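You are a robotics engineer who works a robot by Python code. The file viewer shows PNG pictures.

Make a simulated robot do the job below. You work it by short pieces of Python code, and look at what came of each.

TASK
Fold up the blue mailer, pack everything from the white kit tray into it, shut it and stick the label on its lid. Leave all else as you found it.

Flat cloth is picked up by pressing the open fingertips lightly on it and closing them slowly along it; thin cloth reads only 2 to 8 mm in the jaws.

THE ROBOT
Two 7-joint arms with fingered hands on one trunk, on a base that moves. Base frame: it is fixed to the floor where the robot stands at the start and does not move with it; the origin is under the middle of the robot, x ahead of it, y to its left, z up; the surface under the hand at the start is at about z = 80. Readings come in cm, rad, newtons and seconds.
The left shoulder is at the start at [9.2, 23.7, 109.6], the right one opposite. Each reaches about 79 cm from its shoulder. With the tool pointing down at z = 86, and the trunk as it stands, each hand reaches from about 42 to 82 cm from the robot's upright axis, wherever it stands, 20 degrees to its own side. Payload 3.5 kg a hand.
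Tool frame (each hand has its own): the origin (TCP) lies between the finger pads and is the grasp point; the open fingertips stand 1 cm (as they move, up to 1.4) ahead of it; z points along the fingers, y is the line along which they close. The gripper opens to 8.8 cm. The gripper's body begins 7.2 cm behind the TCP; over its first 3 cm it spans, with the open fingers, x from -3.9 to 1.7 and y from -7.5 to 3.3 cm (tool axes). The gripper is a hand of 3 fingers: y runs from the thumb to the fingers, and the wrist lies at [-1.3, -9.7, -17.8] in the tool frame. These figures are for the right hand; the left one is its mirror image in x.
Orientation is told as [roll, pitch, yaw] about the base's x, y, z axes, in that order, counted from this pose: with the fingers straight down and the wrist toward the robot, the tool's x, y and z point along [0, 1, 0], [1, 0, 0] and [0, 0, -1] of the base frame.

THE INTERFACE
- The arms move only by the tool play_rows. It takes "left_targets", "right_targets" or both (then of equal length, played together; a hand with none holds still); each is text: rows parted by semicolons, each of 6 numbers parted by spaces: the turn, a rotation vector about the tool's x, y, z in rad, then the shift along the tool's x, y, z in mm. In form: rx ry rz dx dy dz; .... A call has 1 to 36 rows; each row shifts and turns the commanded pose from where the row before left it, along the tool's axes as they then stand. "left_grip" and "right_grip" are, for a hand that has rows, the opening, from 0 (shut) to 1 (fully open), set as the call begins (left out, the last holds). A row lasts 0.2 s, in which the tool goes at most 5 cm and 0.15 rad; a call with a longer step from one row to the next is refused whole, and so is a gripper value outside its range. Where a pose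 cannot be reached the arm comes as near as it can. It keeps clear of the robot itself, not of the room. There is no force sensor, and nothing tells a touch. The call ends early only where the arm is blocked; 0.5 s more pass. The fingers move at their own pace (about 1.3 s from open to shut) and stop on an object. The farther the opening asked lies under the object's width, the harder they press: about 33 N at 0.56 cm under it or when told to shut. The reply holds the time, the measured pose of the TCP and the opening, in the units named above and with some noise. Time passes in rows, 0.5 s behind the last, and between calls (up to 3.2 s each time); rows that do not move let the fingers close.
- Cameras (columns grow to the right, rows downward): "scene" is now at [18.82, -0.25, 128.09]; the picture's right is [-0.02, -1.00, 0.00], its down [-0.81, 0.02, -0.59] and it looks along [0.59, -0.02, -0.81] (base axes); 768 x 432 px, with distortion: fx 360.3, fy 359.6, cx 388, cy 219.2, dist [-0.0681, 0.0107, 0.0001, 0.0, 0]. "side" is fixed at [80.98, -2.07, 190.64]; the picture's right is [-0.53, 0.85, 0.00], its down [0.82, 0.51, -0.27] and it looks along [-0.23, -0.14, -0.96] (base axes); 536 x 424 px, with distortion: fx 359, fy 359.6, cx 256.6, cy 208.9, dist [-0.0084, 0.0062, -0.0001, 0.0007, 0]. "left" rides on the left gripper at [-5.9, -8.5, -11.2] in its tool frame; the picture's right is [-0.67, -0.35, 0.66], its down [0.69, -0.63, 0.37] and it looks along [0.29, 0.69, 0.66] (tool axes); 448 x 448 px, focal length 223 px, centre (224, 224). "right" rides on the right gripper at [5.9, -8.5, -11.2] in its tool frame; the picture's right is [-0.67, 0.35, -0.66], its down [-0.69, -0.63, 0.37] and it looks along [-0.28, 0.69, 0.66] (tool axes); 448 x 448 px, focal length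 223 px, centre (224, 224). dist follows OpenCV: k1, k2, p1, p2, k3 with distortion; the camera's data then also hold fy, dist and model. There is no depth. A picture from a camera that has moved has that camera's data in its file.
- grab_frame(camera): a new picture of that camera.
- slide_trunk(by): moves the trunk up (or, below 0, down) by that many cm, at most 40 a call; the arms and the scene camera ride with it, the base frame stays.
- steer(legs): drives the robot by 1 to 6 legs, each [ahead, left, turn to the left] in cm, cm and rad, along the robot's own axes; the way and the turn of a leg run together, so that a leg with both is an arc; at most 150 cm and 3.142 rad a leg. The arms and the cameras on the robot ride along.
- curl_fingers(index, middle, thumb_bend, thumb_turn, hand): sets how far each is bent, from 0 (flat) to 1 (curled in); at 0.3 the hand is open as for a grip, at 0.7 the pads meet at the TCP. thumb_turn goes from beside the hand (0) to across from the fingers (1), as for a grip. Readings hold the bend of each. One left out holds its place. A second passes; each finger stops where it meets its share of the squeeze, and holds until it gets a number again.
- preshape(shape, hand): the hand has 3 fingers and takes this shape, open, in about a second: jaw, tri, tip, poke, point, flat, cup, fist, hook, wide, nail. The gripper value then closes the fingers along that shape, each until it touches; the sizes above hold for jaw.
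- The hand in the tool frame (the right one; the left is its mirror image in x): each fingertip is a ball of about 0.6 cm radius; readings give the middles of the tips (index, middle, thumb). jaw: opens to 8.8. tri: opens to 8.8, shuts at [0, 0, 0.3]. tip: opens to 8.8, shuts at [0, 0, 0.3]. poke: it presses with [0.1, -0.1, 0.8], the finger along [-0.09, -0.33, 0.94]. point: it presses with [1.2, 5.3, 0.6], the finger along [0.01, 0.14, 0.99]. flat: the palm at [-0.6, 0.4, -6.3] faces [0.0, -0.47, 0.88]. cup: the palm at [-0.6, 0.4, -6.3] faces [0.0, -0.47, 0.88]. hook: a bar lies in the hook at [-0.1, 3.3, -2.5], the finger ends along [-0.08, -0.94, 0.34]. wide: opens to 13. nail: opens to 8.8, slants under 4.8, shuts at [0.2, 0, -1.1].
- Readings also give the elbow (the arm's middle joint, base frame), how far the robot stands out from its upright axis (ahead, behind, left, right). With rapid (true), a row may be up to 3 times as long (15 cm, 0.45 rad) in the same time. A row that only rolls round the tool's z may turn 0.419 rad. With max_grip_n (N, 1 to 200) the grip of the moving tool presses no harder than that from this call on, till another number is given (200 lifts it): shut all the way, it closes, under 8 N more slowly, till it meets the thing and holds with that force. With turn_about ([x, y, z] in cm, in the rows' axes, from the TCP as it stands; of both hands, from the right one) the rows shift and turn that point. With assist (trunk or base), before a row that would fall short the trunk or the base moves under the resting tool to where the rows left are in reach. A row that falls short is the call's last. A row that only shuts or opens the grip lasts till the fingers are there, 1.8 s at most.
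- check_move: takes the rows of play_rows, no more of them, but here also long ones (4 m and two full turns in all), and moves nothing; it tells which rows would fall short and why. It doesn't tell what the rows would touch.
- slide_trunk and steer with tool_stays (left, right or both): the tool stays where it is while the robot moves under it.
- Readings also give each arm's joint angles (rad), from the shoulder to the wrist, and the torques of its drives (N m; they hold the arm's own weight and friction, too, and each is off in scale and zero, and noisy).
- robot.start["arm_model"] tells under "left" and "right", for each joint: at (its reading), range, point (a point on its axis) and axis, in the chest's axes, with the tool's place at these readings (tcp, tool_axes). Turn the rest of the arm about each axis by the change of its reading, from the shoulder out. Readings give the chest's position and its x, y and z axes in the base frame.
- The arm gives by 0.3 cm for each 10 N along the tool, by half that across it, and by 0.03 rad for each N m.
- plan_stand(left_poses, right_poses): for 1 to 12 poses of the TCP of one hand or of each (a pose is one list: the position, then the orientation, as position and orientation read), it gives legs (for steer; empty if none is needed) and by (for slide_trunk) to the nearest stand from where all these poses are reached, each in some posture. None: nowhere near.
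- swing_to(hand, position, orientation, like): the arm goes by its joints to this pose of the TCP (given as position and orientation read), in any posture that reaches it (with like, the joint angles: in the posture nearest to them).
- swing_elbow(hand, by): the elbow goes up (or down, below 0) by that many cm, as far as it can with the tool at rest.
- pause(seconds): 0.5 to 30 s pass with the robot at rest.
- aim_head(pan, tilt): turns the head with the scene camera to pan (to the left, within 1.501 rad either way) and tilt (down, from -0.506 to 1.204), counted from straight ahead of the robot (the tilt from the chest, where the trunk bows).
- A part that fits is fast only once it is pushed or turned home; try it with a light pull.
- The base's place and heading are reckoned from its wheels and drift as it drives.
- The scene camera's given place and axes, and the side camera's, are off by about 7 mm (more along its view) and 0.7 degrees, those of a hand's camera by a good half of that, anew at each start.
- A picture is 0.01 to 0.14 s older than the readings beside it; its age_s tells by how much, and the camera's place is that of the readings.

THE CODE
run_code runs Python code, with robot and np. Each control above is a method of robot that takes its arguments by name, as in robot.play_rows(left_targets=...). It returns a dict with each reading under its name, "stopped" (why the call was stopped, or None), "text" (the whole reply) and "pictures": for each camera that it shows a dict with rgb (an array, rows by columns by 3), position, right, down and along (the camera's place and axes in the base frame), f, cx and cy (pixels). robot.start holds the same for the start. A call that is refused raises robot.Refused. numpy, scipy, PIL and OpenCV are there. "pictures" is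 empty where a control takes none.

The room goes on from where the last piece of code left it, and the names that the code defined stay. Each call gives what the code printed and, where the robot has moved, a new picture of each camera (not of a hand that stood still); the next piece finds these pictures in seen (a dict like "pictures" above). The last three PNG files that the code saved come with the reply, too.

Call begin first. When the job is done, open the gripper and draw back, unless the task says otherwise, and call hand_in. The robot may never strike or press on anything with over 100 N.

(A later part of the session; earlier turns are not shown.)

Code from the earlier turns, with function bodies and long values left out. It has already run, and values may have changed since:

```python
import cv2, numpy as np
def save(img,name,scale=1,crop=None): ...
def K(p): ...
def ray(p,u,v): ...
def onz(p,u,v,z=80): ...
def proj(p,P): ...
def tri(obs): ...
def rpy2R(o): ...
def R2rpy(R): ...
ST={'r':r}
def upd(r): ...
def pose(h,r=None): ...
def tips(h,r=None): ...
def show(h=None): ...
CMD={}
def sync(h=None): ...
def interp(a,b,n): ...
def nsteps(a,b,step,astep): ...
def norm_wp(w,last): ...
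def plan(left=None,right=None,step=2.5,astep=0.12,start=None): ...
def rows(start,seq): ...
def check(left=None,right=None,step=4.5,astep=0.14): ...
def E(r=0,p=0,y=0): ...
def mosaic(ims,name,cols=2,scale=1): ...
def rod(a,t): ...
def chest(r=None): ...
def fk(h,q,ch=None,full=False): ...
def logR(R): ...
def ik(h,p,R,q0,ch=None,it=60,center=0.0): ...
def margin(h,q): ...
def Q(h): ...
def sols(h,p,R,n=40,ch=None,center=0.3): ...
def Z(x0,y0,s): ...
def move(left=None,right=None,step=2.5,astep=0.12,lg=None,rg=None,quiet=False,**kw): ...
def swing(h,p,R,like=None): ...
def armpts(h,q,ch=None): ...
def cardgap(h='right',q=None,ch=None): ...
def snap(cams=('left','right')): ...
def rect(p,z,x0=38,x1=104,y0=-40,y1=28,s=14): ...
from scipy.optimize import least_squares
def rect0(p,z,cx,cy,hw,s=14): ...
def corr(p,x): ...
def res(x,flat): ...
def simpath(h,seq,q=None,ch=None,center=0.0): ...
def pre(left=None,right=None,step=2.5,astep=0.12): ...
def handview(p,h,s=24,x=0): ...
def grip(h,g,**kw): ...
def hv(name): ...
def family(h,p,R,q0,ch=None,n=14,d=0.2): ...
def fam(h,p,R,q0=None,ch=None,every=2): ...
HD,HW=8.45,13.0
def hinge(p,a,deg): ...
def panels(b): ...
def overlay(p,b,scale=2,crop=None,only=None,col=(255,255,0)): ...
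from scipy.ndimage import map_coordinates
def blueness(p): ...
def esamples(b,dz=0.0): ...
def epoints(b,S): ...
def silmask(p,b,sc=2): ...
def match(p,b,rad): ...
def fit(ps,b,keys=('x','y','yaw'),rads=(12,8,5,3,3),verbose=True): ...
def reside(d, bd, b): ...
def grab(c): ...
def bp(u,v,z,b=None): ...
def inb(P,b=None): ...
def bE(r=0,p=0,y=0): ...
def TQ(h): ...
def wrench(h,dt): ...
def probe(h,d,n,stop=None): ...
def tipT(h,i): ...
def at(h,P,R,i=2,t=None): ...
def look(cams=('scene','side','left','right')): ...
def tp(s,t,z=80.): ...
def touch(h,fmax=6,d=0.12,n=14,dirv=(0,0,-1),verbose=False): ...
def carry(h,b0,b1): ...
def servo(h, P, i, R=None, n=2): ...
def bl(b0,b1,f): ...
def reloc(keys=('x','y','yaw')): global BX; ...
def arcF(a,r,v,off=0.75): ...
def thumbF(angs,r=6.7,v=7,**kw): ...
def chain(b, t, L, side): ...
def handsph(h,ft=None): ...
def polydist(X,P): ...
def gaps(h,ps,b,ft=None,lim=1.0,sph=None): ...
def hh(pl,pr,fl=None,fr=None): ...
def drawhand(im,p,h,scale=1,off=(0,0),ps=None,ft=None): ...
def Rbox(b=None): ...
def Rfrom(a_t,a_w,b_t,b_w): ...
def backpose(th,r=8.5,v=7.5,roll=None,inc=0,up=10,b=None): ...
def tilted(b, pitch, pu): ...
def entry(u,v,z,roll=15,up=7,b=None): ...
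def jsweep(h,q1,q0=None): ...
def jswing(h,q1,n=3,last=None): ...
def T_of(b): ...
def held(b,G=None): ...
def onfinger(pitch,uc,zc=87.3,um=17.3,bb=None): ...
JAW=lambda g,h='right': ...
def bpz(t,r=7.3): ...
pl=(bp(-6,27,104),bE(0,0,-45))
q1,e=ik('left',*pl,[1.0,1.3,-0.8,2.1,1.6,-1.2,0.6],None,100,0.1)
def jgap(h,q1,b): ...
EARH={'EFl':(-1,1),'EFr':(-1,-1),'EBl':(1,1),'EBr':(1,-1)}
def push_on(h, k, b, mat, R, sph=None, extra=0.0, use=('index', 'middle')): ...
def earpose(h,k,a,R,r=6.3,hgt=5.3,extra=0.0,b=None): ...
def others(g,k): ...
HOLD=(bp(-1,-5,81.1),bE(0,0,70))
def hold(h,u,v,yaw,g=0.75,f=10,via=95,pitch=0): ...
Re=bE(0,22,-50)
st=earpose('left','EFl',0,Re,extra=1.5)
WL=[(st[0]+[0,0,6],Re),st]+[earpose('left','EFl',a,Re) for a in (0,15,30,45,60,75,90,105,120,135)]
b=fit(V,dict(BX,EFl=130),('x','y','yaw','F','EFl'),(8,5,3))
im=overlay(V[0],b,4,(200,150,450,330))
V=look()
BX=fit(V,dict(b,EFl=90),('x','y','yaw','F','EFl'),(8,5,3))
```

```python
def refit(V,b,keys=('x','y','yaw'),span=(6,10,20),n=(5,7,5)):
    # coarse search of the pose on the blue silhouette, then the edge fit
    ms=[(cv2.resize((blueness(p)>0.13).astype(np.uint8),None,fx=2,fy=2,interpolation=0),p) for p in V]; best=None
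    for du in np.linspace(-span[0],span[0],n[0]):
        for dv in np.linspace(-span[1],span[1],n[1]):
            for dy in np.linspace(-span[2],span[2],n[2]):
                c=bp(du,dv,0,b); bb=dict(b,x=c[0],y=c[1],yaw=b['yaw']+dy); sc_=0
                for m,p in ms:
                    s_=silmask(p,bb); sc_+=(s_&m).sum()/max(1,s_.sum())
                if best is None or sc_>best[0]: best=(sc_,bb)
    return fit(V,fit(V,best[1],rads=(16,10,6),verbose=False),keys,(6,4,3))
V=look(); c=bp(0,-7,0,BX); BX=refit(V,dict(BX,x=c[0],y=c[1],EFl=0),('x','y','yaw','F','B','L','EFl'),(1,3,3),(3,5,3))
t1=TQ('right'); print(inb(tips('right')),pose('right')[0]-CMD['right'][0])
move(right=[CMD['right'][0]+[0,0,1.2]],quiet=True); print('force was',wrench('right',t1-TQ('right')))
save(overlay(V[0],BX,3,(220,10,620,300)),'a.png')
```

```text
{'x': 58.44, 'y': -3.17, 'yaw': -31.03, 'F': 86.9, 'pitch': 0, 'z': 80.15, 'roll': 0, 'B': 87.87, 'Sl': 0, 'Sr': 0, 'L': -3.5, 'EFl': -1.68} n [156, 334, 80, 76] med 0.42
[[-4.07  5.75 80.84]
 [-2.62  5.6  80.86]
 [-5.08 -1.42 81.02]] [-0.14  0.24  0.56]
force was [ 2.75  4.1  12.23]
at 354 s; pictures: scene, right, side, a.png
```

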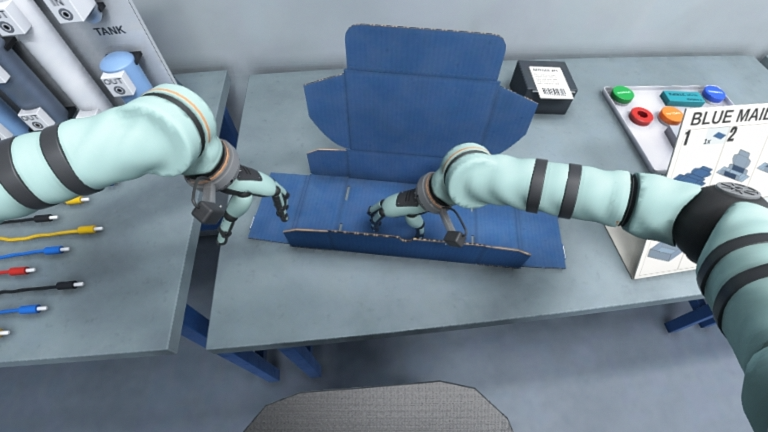

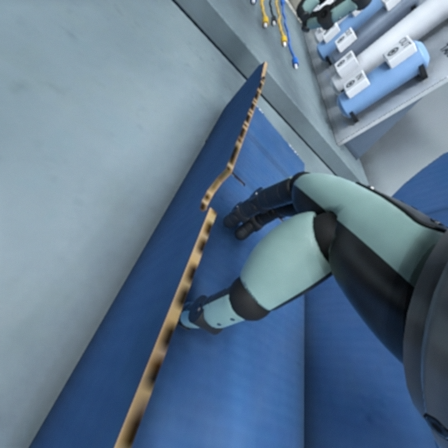

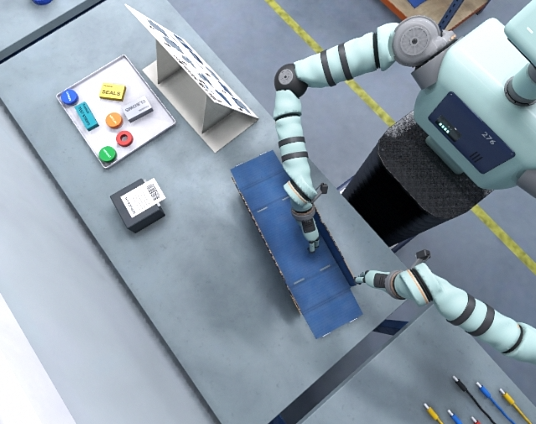

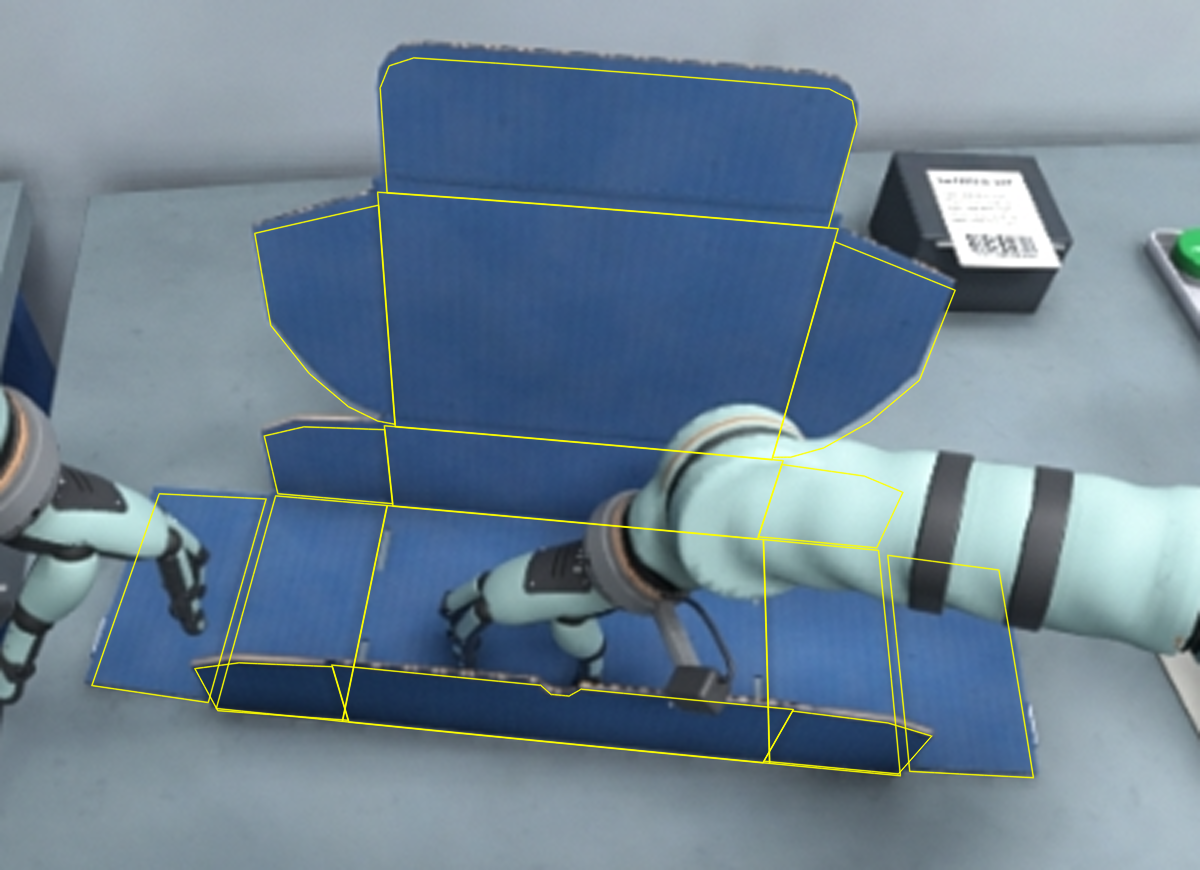

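```python
_panels0=panels
HZ=[0.0]
def hinge(p,a,deg):
    p=np.array(p,float)+[0,0,HZ[0]]; R=rod(np.array(a,float),np.radians(deg)); T=np.eye(4); T[:3,:3]=R; T[:3,3]=p-R@p; return T
CAMP=[None]
def panels(b):
    HZ[0]=b.get('hz',0.); Ps,Ts=_panels0(b)
    if CAMP[0] is not None:
        for k in Ps:
            n=Ts[k][:3,2]; Ps[k]=Ps[k]+0.15*n*np.sign((CAMP[0]-Ps[k].mean(0))@n)
    return Ps,Ts
def fit(ps,b,keys=('x','y','yaw'),rads=(12,8,5,3,3),verbose=True):
    b=dict(b)
    for rad in rads:
        M=[]
        for p in ps: CAMP[0]=p['position']; M.append(match(p,b,rad))
        b0=np.array([b.get(k,80.15 if k=='z' else 0.) for k in keys])
        def f(x):
            bb=dict(b,**dict(zip(keys,x))); r=[(x-b0)*0.05]
            for p,m in zip(ps,M):
                CAMP[0]=p['position']
                if m: r.append(((proj(p,epoints(bb,[a[0] for a in m])[0])-np.array([a[1] for a in m]))*np.array([a[2] for a in m])).sum(1))
            return np.concatenate(r)
        so=least_squares(f,b0,loss='cauchy',f_scale=max(0.7,rad/5),max_nfev=12); b.update(dict(zip(keys,map(float,so.x))))
    CAMP[0]=None
    if verbose: print({k:round(float(v),2) for k,v in b.items() if v},'n',[len(m) for m in M],'med',np.median(np.abs(so.fun)).round(2))
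    return b
_ov0=overlay
def overlay(p,b,*a,**k):
    CAMP[0]=p['position']; im=_ov0(p,b,*a,**k); CAMP[0]=None; return im
move(right=[CMD['right'][0]+[0,0,12],(bp(-8,-16,100),bE(0,10,60))],left=[(bp(-14,24,97),bE(0,15,-50))])
V=look()
for hz in (-0.15,0,0.15,0.3): b=fit([V[0],V[2],V[3]],dict(BX,hz=hz),('x','y','yaw','F','B','L','EFl','EFr','EBl','EBr'),(8,5,3,3))
b=fit([V[0],V[2],V[3]],b,('x','y','yaw','F','B','L','EFl','EFr','EBl','EBr','hz','z','T','Wl','Wr'),(5,3,3))
save(overlay(V[2],b,3),'a.png'); save(overlay(V[3],b,3),'b.png')
```

```text
left at [58.82 24.38 97.02] err [ 0.   -0.23  0.02] rot err [-0.3 -0.4  0. ] w 8.12 elb [54.53, 58.29, 115.91] mg 0.35
right at [ 43.44 -12.7   99.88] err [ 0.1   0.06 -0.12] rot err [ 0.1  0.2 -0.1] w 6.52 elb [14.31, -32.51, 124.2] mg 0.22
{'x': 58.6, 'y': -3.12, 'yaw': -30.88, 'F': 77.08, 'z': 80.15, 'B': 82.96, 'L': -1.32, 'EFl': 0.6, 'hz': -0.15, 'EFr': 0.11, 'EBl': -0.87, 'EBr': 1.03} n [195, 121, 196] med 0.43
{'x': 58.61, 'y': -3.13, 'yaw': -30.89, 'F': 81.39, 'z': 80.15, 'B': 84.94, 'L': -2.67, 'EFl': 1.03, 'EFr': 0.8, 'EBl': -0.29, 'EBr': 1.39} n [192, 118, 160] med 0.45
{'x': 58.61, 'y': -3.15, 'yaw': -30.89, 'F': 85.03, 'z': 80.15, 'B': 86.81, 'L': -3.9, 'EFl': 1.33, 'hz': 0.15, 'EFr': 1.4, 'EBl': 0.36, 'EBr': 1.71} n [193, 118, 167] med 0.52
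{'x': 58.57, 'y': -3.12, 'yaw': -30.87, 'F': 137.63, 'z': 80.15, 'B': 87.89, 'L': -4.16, 'EFl': -6.17, 'hz': 0.3, 'EFr': -2.4, 'EBl': 0.91, 'EBr': 2.15} n [188, 115, 161] med 0.47
{'x': 58.51, 'y': -3.03, 'yaw': -30.91, 'F': 134.55, 'z': 80.44, 'B': 85.96, 'L': -1.37, 'EFl': -6.06, 'hz': 0.08, 'EFr': -2.06, 'EBl': -0.34, 'EBr': 0.86, 'T': -2.61, 'Wl': -0.66, 'Wr': -0.34} n [188, 114, 157] med 0.37
at 360 s; pictures: scene, right, left, side, a.png, b.png
```

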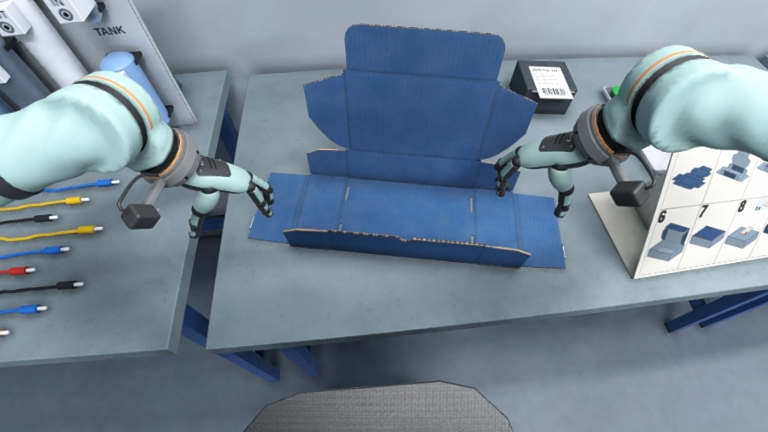

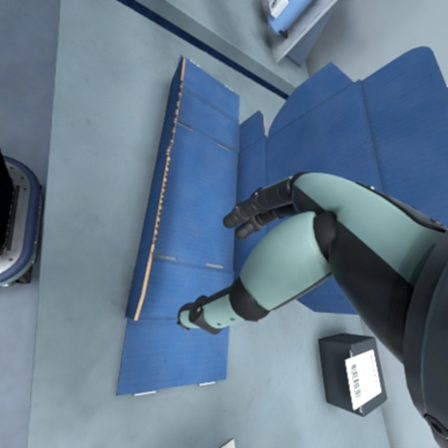

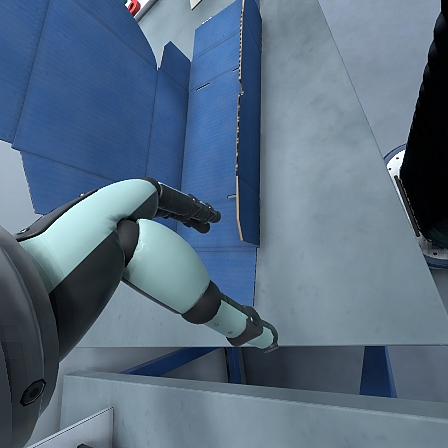

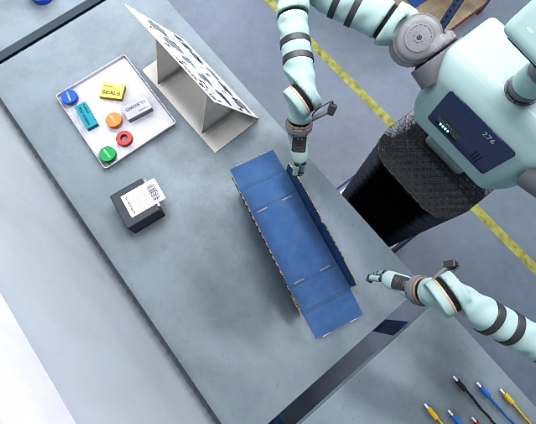

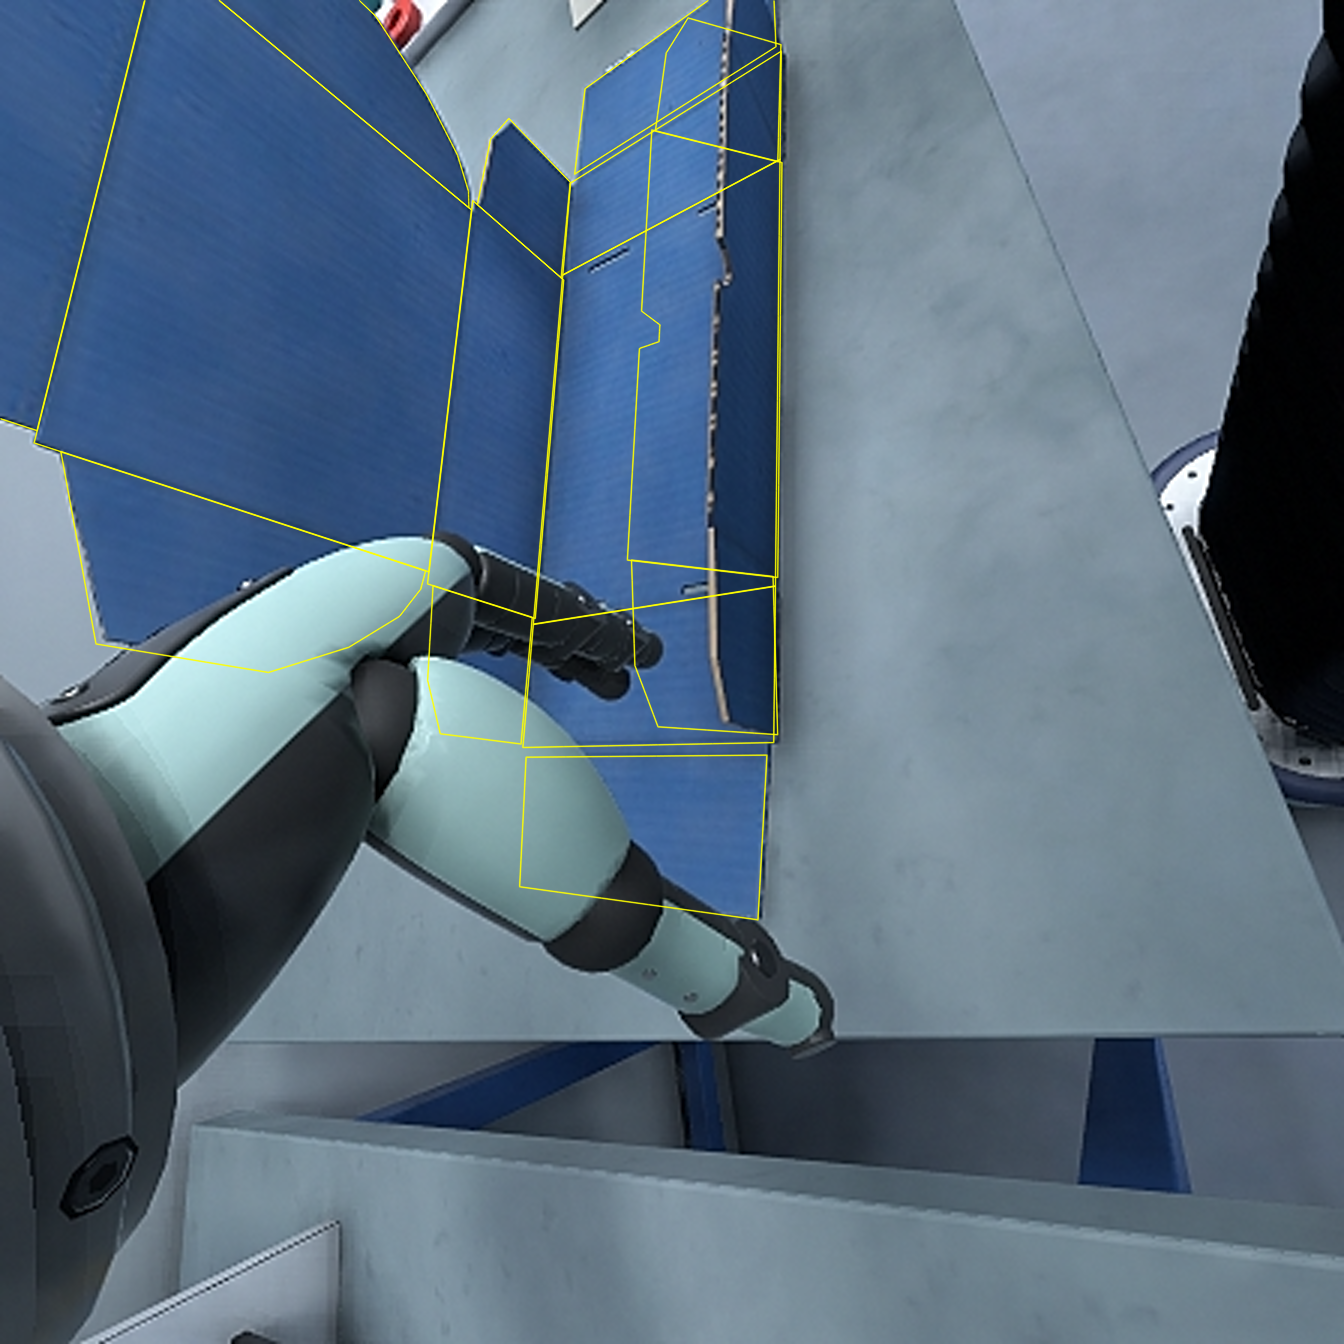

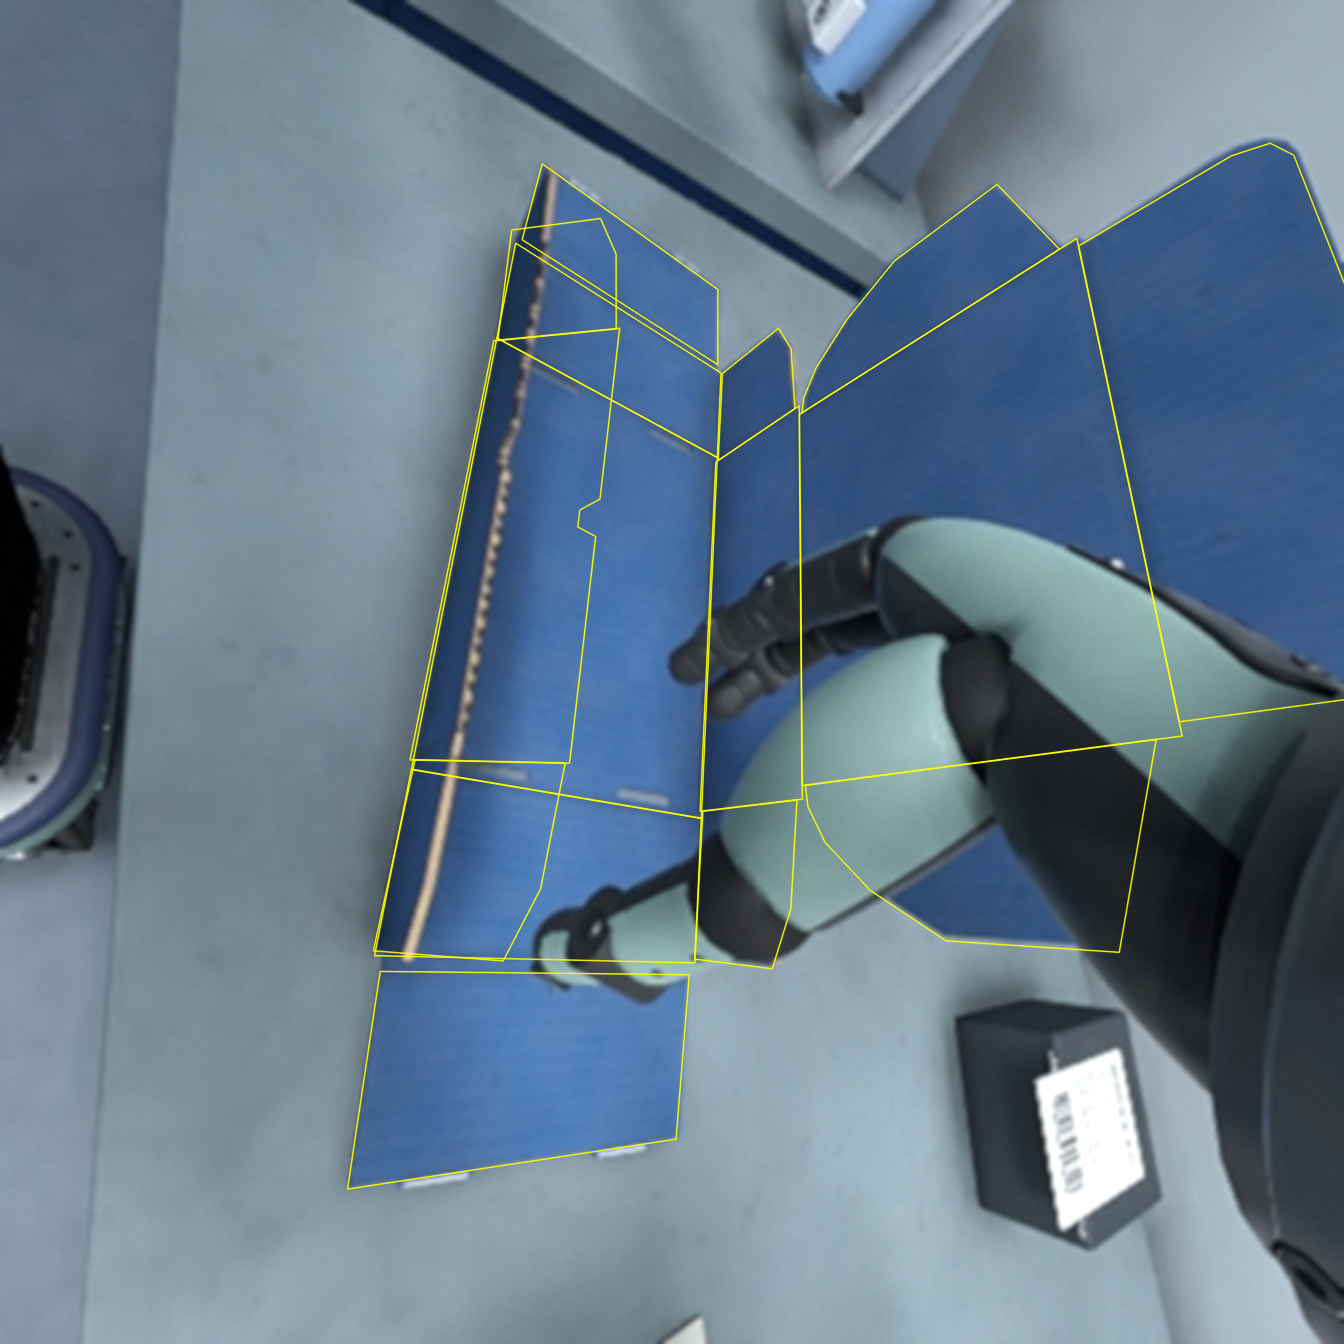

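```python
_match0=match
FREE={'F':(1,2,3,4,5),'EFl':(1,2,3),'EFr':(1,2,3),'EBl':(1,2,3),'EBr':(1,2,3),'T':(0,1,2,3,4,5,6),'Wl':(1,2,3,4,5),'Wr':(1,2,3,4,5),'Il':(0,1,2),'Ir':(0,1,2),'Sl':(0,2),'Sr':(0,2)}
def visible(X,cam,Ps,own):
    ok=np.ones(len(X),bool)
    for k,P in Ps.items():
        n=np.cross(P[1]-P[0],P[-1]-P[0]); n/=np.linalg.norm(n); d=X-cam; den=d@n; t=((P[0]-cam)@n)/np.where(np.abs(den)<1e-9,1e-9,den)
        c=(t>0)&((1-t)*np.linalg.norm(d,axis=1)>0.6)&(own!=k)
        if c.any():
            i=np.where(c)[0]; ok[i[polydist(cam+d[i]*t[i,None],P)<0.02]]=False
    return ok
def match(p,b,rad):
    res=_match0(p,b,rad); cp=CAMP[0]; CAMP[0]=None
    S=[s for s in esamples(b) if s[1] in FREE.get(s[0],())]; X,D=epoints(b,S); Ps,Ts=panels(b)
    uv=proj(p,X); d=proj(p,X+D*0.01)-uv; d/=np.linalg.norm(d,axis=1)[:,None]+1e-9; n=np.stack([d[:,1],-d[:,0]],1); H,W=p['rgb'].shape[:2]
    ok=(((X-p['position'])@p['along'])>3)&(uv[:,0]>rad+4)&(uv[:,0]<W-rad-4)&(uv[:,1]>rad+4)&(uv[:,1]<H-rad-4)&(X[:,2]>81.2)&visible(X,p['position'],Ps,np.array([s[0] for s in S]))
    bl=blueness(p); ts=np.arange(-rad-4,rad+4.01,0.25); have={a[0] for a in res}
    for i in np.where(ok)[0]:
        if S[i] in have: continue
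        pr=map_coordinates(bl,[uv[i,1]+ts*n[i,1],uv[i,0]+ts*n[i,0]],order=1)
        g=np.minimum(pr[:-32],pr[32:])-pr[16:-16]; j=np.argmax(g*(1-0.3*np.abs(ts[16:-16])/rad))
        if g[j]<0.07 or j in(0,len(g)-1) or min(pr[j],pr[j+32])<0.13: continue
        w=np.maximum(0,min(pr[j],pr[j+32])-pr[j:j+33]); res.append(((*S[i],'mid'),uv[i]+n[i]*(w@ts[j:j+33])/w.sum(),n[i]))
    CAMP[0]=cp; return res
def epoints(b,S):
    Ps,Ts=panels(b); cp=CAMP[0]; Pm=Ps
    if cp is not None and any(len(s)>3 for s in S): CAMP[0]=None; Pm=panels(b)[0]; CAMP[0]=cp
    A=np.array([(Pm if len(s)>3 else Ps)[s[0]][s[1]] for s in S]);B=np.array([(Pm if len(s)>3 else Ps)[s[0]][(s[1]+1)%len(Ps[s[0]])] for s in S]);t=np.array([s[2] for s in S])[:,None]
    return A+(B-A)*t,(B-A)
b=dict(b,F=90,EFl=0,EFr=0)
b=fit([V[0],V[2],V[3]],b,('x','y','yaw','F','B','L','EFl','EFr','EBl','EBr','hz','z','T'),(8,5,3,3))
b2=fit([V[0],V[2],V[3]],dict(b,z=80.2),('x','y','yaw','F','B','L','EFl','EFr','EBl','EBr','hz','T'),(5,3,3))
mosaic([overlay(V[2],b,4,(170,0,330,300)),overlay(V[3],b,4,(100,40,300,400))],'a.png')
```

```text
{'x': 58.5, 'y': -3.01, 'yaw': -30.9, 'F': 86.78, 'z': 80.51, 'B': 83.79, 'L': 0.79, 'EFl': -0.56, 'hz': -0.13, 'EFr': -0.0, 'EBl': -1.26, 'EBr': 0.19, 'T': -4.53, 'Wl': -0.66, 'Wr': -0.34} n [220, 142, 195] med 0.41
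{'x': 58.6, 'y': -3.11, 'yaw': -30.9, 'F': 87.06, 'z': 80.2, 'B': 83.91, 'L': 0.05, 'EFl': -0.5, 'hz': -0.05, 'EFr': 0.07, 'EBl': -0.29, 'EBr': 1.4, 'T': -5.38, 'Wl': -0.66, 'Wr': -0.34} n [218, 144, 189] med 0.45
at 360 s; pictures: a.png
```

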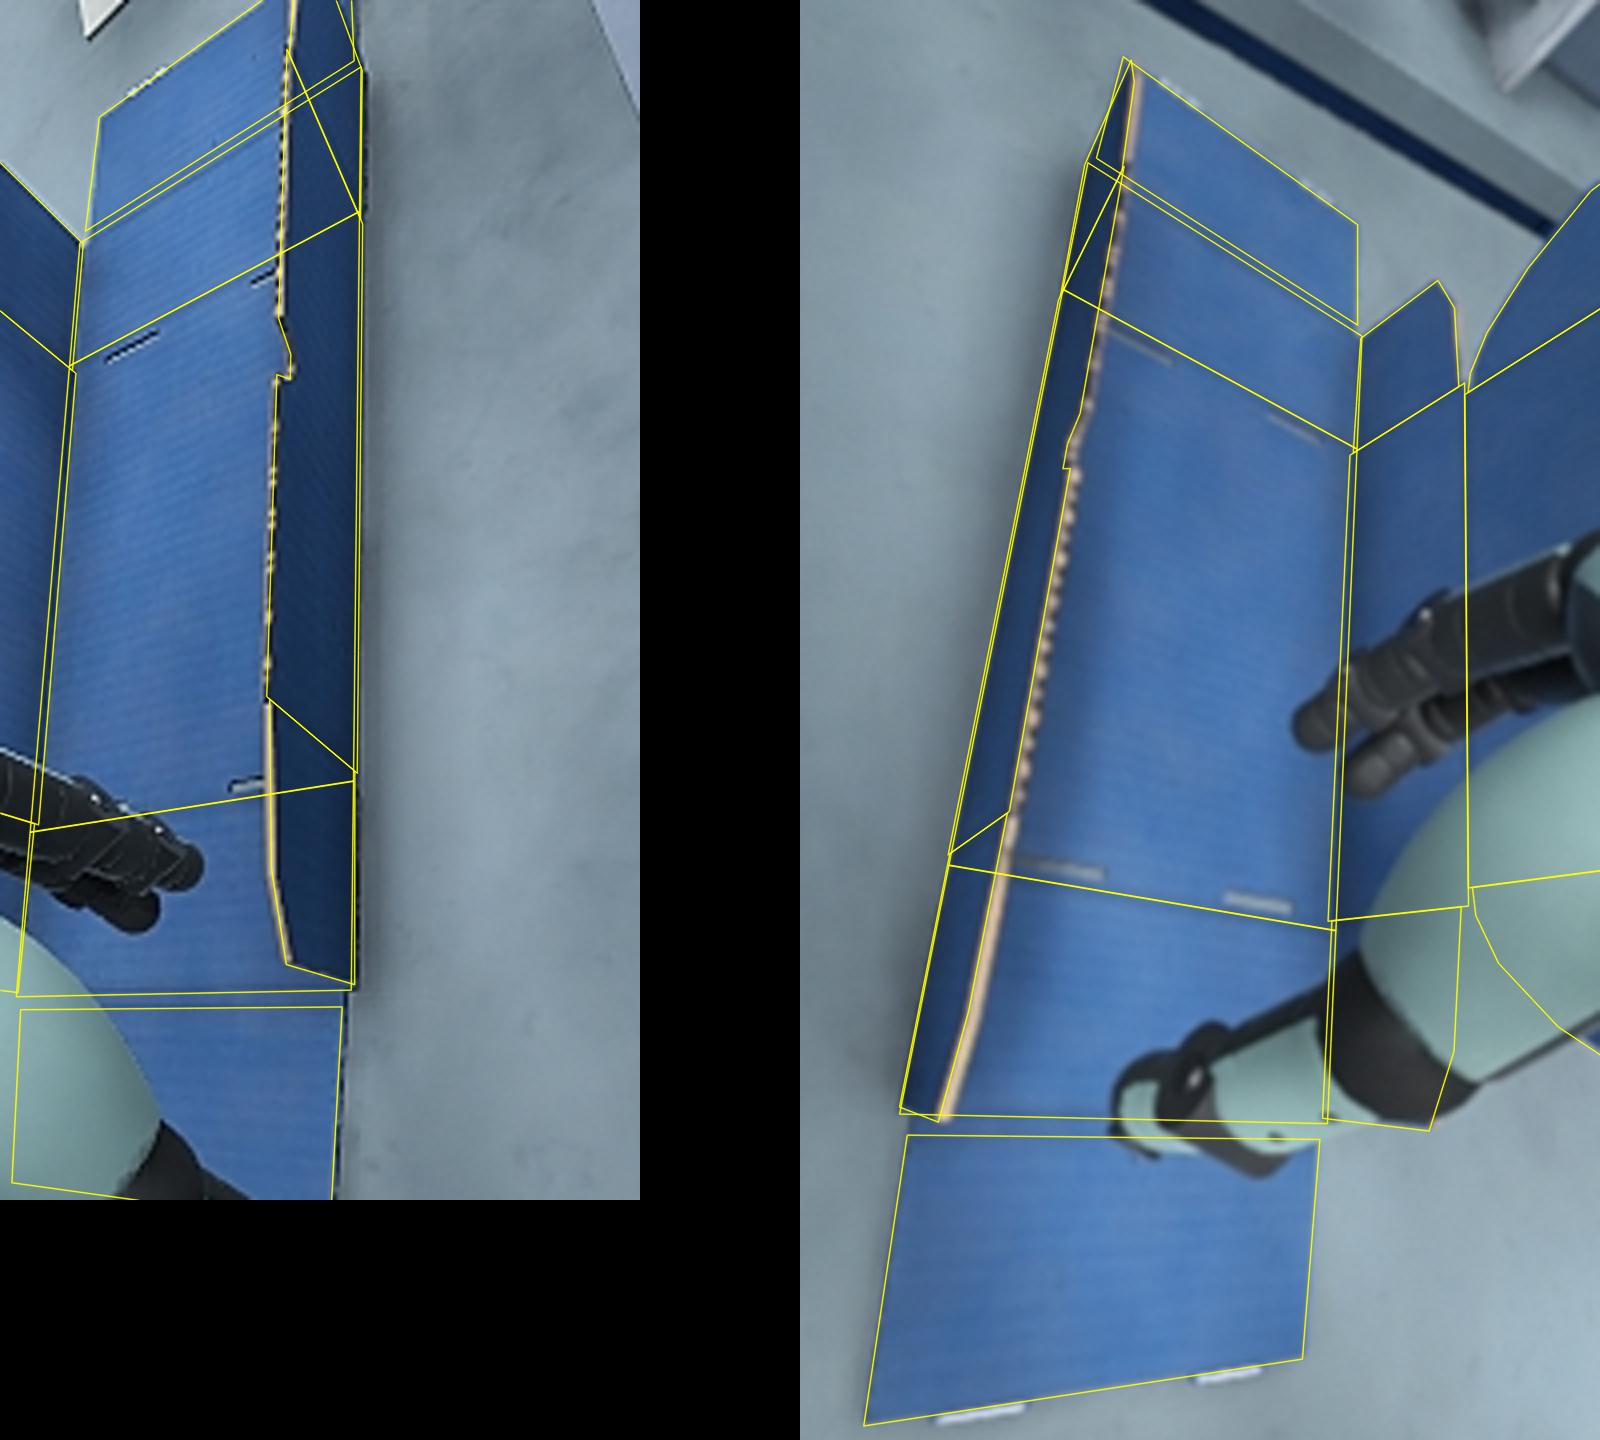

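```python
BX=dict(b,z=80.3,hz=0,T=0,Wl=0,Wr=0,L=-1)
KS=('x','y','yaw','F','B','L')
V=look(); BX=fit([V[0],V[2],V[3]],BX,KS,(5,3,3)); a0=V[1]['rgb'].astype(int); l0=V[2]['rgb'].astype(int)
upd(robot.pause(seconds=30))
V=look(); BX=fit([V[0],V[2],V[3]],BX,KS,(5,3,3))
mosaic([np.clip(np.abs(V[1]['rgb']-a0)*4,0,255).astype(np.uint8),np.clip(np.abs(V[2]['rgb']-l0)*4,0,255).astype(np.uint8)],'a.png')
```

```text
{'x': 58.57, 'y': -3.08, 'yaw': -30.91, 'F': 87.25, 'z': 80.3, 'B': 85.63, 'L': -2.88, 'EFl': -0.56, 'EFr': -0.0, 'EBl': -1.26, 'EBr': 0.19} n [219, 144, 192] med 0.42
{'x': 58.57, 'y': -3.08, 'yaw': -30.91, 'F': 87.23, 'z': 80.3, 'B': 85.67, 'L': -2.92, 'EFl': -0.56, 'EFr': -0.0, 'EBl': -1.26, 'EBr': 0.19} n [221, 145, 191] med 0.42
at 394 s; pictures: scene, side, a.png
```

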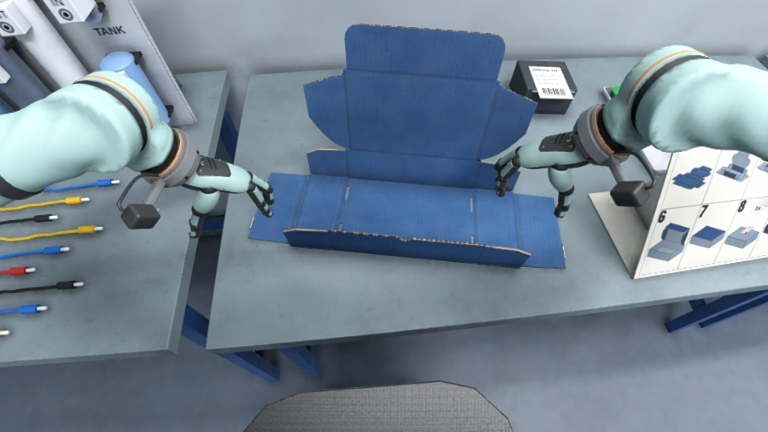

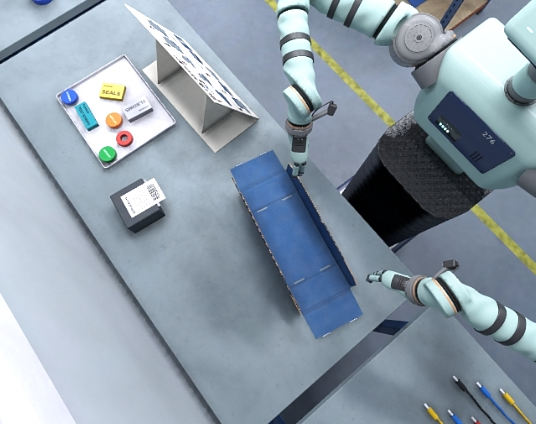

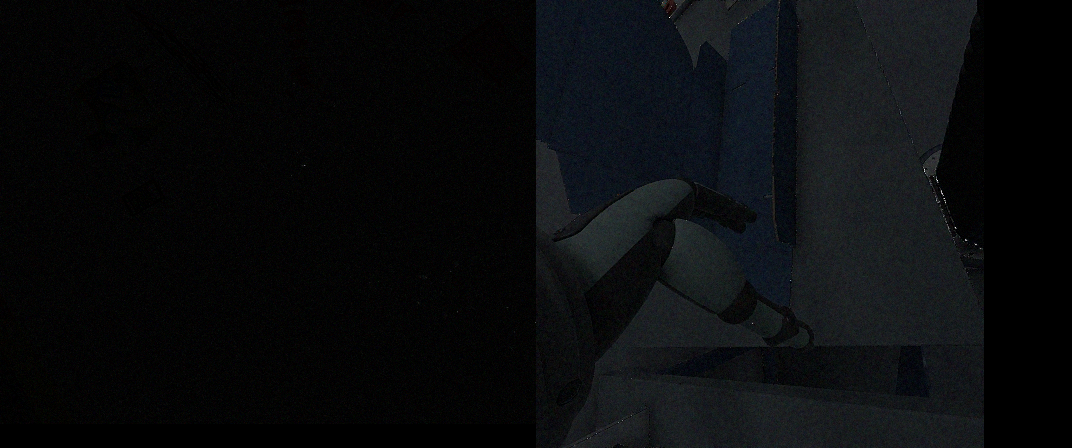

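```python
def shift_box(h,GOAL,v=0,twist=6,zp=83.3,lift=0.0):
    global BX
    kw={'lg' if h=='left' else 'rg':0.4}
    R=bE(0,2,0); move(**{h:[(bp(-8.7,v,93),R),(bp(-8.7,v,zp),R)]},**kw,quiet=True)
    grip(h,0.0,max_grip_n=25)
    dy=GOAL['yaw']-BX['yaw']; R2=E(0,2,GOAL['yaw']+np.sign(dy)*min(twist,abs(dy)))
    move(**{h:[(bp(-8.7,v,zp+lift,GOAL),R2)]},step=0.6,astep=0.025,quiet=True)
    move(**{h:[(bp(-8.7,v,zp,GOAL),E(0,2,GOAL['yaw']))]},quiet=True)
    grip(h,0.45,max_grip_n=200)
    move(**{h:[CMD[h][0]+[0,0,9]]},quiet=True)
    V=look(); BX=refit(V,dict(BX,x=GOAL['x'],y=GOAL['y'],yaw=GOAL['yaw']),('x','y','yaw'),(1,1,6),(1,3,3)); return V
move(left=[(bp(-14,28,100),bE(0,15,-40))],quiet=True)
GOAL=dict(x=57.3,y=3.0,yaw=-19)
V=shift_box('right',GOAL)
upd(robot.curl_fingers(index=0.05,middle=0.05,thumb_bend=0.0,thumb_turn=1.0,hand='left')); upd(robot.pause(seconds=1)); print(ST['r']['left_fingertips'])
```

```text
{'x': 56.17, 'y': 1.31, 'yaw': -33.37, 'F': 87.23, 'z': 80.3, 'B': 85.67, 'L': -2.92, 'EFl': -0.56, 'EFr': -0.0, 'EBl': -1.26, 'EBr': 0.19} n [184, 350, 135, 141] med 0.83
[[-0.87, 7.77, -1.52], [0.93, 8.33, -1.08], [-0.17, -6.65, -0.55]]
at 415 s; pictures: scene, right, left, side
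```

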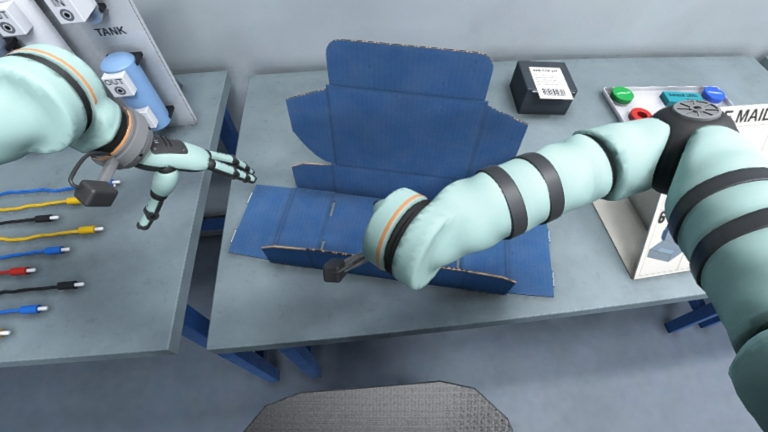

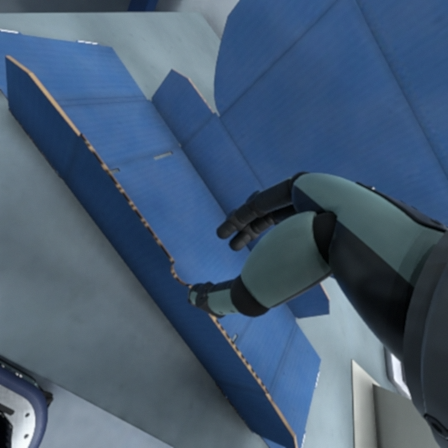

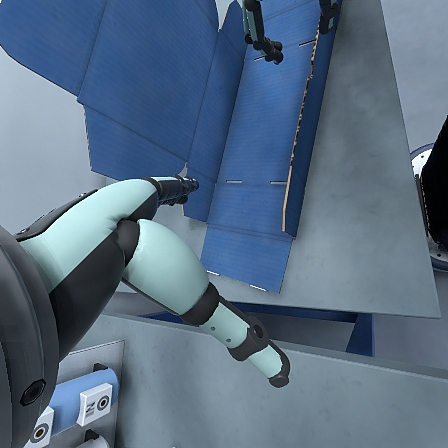

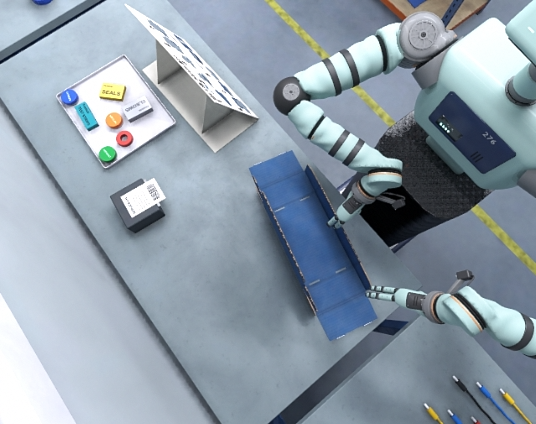

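```python
def shift2(GOAL,vl=10.3,vr=-10.3,zp=84,pit=3):
    global BX
    R=bE(0,pit,0); uo=-8.45-(zp-80.3)*np.tan(np.radians(90-BX['F']))
    WL=[(bp(uo,vl,93),R),(bp(uo,vl,zp),R)];WR=[(bp(uo,vr,93),R),(bp(uo,vr,zp),R)]
    pre(left=WL,right=WR); move(left=WL,right=WR,lg=0.4,rg=0.4,quiet=True)
    move(left=[None],right=[None],lg=0,rg=0,max_grip_n=20,quiet=True)
    move(left=[carry('left',BX,bl(BX,GOAL,f)) for f in (.33,.66,1)],right=[carry('right',BX,bl(BX,GOAL,f)) for f in (.33,.66,1)],step=0.7,astep=0.03,quiet=True)
    move(left=[None],right=[None],lg=0.45,rg=0.45,max_grip_n=200,quiet=True)
    move(left=[CMD['left'][0]+[0,0,8]],right=[CMD['right'][0]+[0,0,8]],quiet=True)
    V=look(); BX=fit(V,dict(BX,x=GOAL['x'],y=GOAL['y'],yaw=GOAL['yaw']),('x','y','yaw','F'),(12,8,5,3)); return V
upd(robot.preshape(shape='jaw',hand='left'))
move(right=[bp(-8.7,-10.3,93)],quiet=True)
V=shift2(dict(BX,x=56.8,y=3.2,yaw=-17)); show()
```

```text
pre left maxerr 0.00 min margin 0.22 card 48.7 qend [ 0.91  0.72 -1.3   2.1   0.88 -1.66  1.87]
pre right maxerr 0.00 min margin 0.01 card 13.3 qend [ 0.66  0.77 -1.17  2.29  0.97 -2.16  2.4 ]
{'x': 56.56, 'y': 3.2, 'yaw': -18.29, 'F': 90.34, 'z': 80.3, 'B': 85.67, 'L': -2.92, 'EFl': -0.56, 'EFr': -0.0, 'EBl': -1.26, 'EBr': 0.19} n [154, 280, 91, 75] med 0.55
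left pos [51.65 15.56 91.96] rpy [  0.1   2.9 -17.4] w 3.88 jaw [0.52, 0.52, 0.54, 1.0] 
   q [0.876, 0.602, -1.086, 2.313, 1.36, -2.454, 2.478] elb [53.65, 45.14, 103.35] 
   tips [[53.8, 14.36, 91.46], [54.42, 15.63, 91.49], [49.1, 16.39, 91.79]]
right pos [45.57 -4.03 91.63] rpy [ -0.3   2.9 -17. ] w 3.95 jaw [0.52, 0.52, 0.51, 1.0] 
   q [0.909, 0.974, -1.133, 2.409, 1.154, -1.916, 2.093] elb [23.69, -28.22, 109.98] 
   tips [[48.17, -4.33, 91.2], [47.82, -5.65, 91.27], [42.95, -3.28, 91.52]]
t 429.8 base [15.92, 21.96, -0.36] chest [15.51, 21.84, 120.12]
at 430 s; pictures: scene, right, left, side
```

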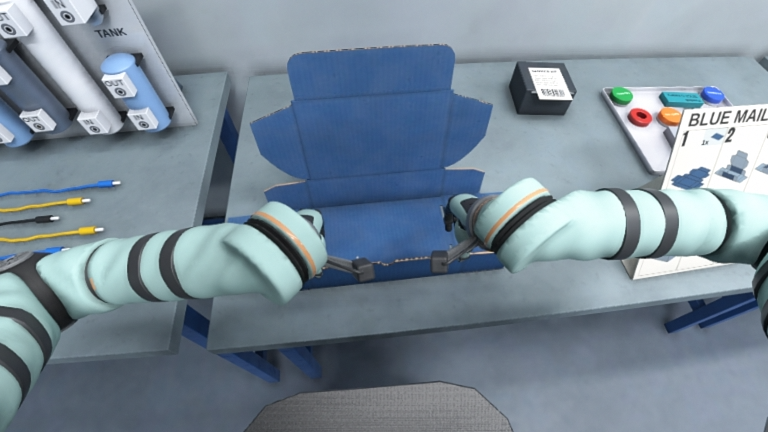

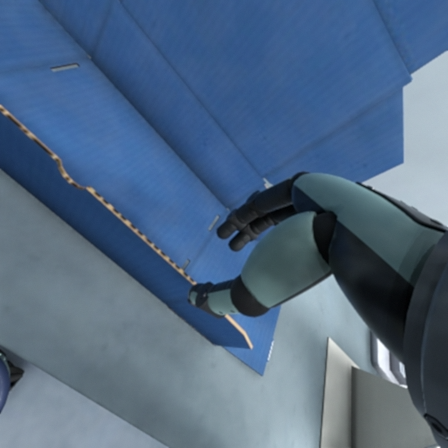

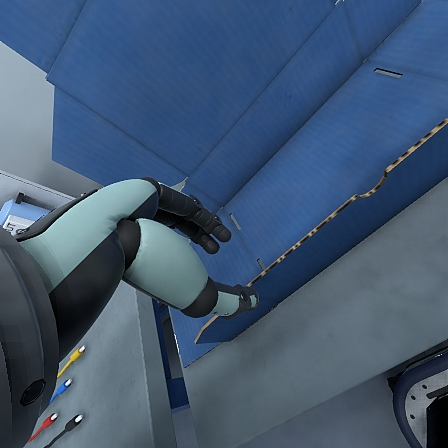

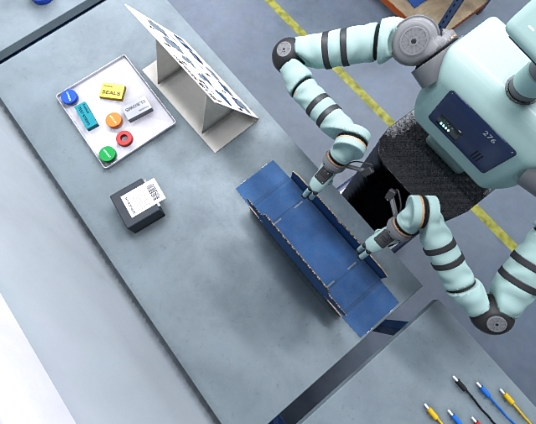

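```python
def spread(h):
    upd(robot.curl_fingers(index=0.08,middle=0.12,thumb_bend=0.0,thumb_turn=1.0,hand=h)); upd(robot.pause(seconds=1)); print(ST['r'][h+'_fingertips'])
move(left=[(bp(-10,20,97),bE(0,25,-30))],right=[(bp(-5,-5,95),bE(0,0,50))],quiet=True)
spread('left')
def fdir(h):
    t=np.array(ST['r'][h+'_fingertips'])[:2].mean(0)-[0,2.65,-7.1]; t[0]=0; return t/np.linalg.norm(t)
def earR(h,k,a,yaw,lean=14,out=0,b=None):
    Ts=panels(dict(b or BX,**{k:a}))[1][k]; n=Ts[:3,2]*[1,1,0]; n/=np.linalg.norm(n); e=Ts[:3,1]*EARH[k][1]*[1,1,0]
    f=np.array([0,0,-1.])+np.tan(np.radians(lean))*n-np.tan(np.radians(out))*e; y=np.radians(yaw+(b or BX)['yaw'])
    return Rfrom(fdir(h),f,[0,1,0],[np.cos(y),np.sin(y),0])
def earp(h,k,a,yaw,r=6.3,hgt=1.9,extra=0,lean=14,out=0): return earpose(h,k,a,earR(h,k,a,yaw,lean,out),r=r,hgt=hgt,extra=extra)
HOLD=(bp(-0.5,-2.5,81.1),bE(0,0,70))
yF=lambda a:-20-0.6*a
for a in (0,30,60,90,115,138):
    ps=earp('left','EFl',a,yF(a)); print(a,gaps('left',ps,dict(BX,EFl=a),lim=0.5),hh(ps,HOLD,None,JAW(.75)))
st=earp('left','EFl',0,yF(0),extra=1.2)
pre(left=[(st[0]+[0,0,7],st[1]),st]+[earp('left','EFl',a,yF(a)) for a in range(0,136,15)])
```

```text
[[-0.84, 7.26, -1.09], [0.87, 7.5, -0.47], [-0.18, -6.51, -0.52]]
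0 {'middle/EFl': 0.0, 'middletip/EFl': 0.2} (18.1, 'index', 'index')
30 {'index/EFl': 0.4, 'indextip/EFl': 0.5, 'middle/EFl': 0.0, 'middletip/EFl': 0.3} (16.6, 'index', 'index')
60 {'index/EFl': 0.1, 'indextip/EFl': 0.1, 'middle/EFl': 0.0, 'middletip/EFl': 0.3} (14.0, 'index', 'index')
90 {'index/EFl': 0.0, 'indextip/EFl': 0.1, 'middle/EFl': 0.3} (10.9, 'middle', 'middle')
115 {'index/EFl': 0.0, 'indextip/EFl': 0.0} (8.1, 'middle', 'index')
138 {'index/EFl': 0.0, 'indextip/EFl': 0.0} (5.9, 'middle', 'index')
pre left maxerr 0.00 min margin 0.03 card 54.5 qend [ 0.92  0.6  -0.92  1.57  1.87 -1.9  -0.12]
at 434 s; pictures: scene, right, left, side
```

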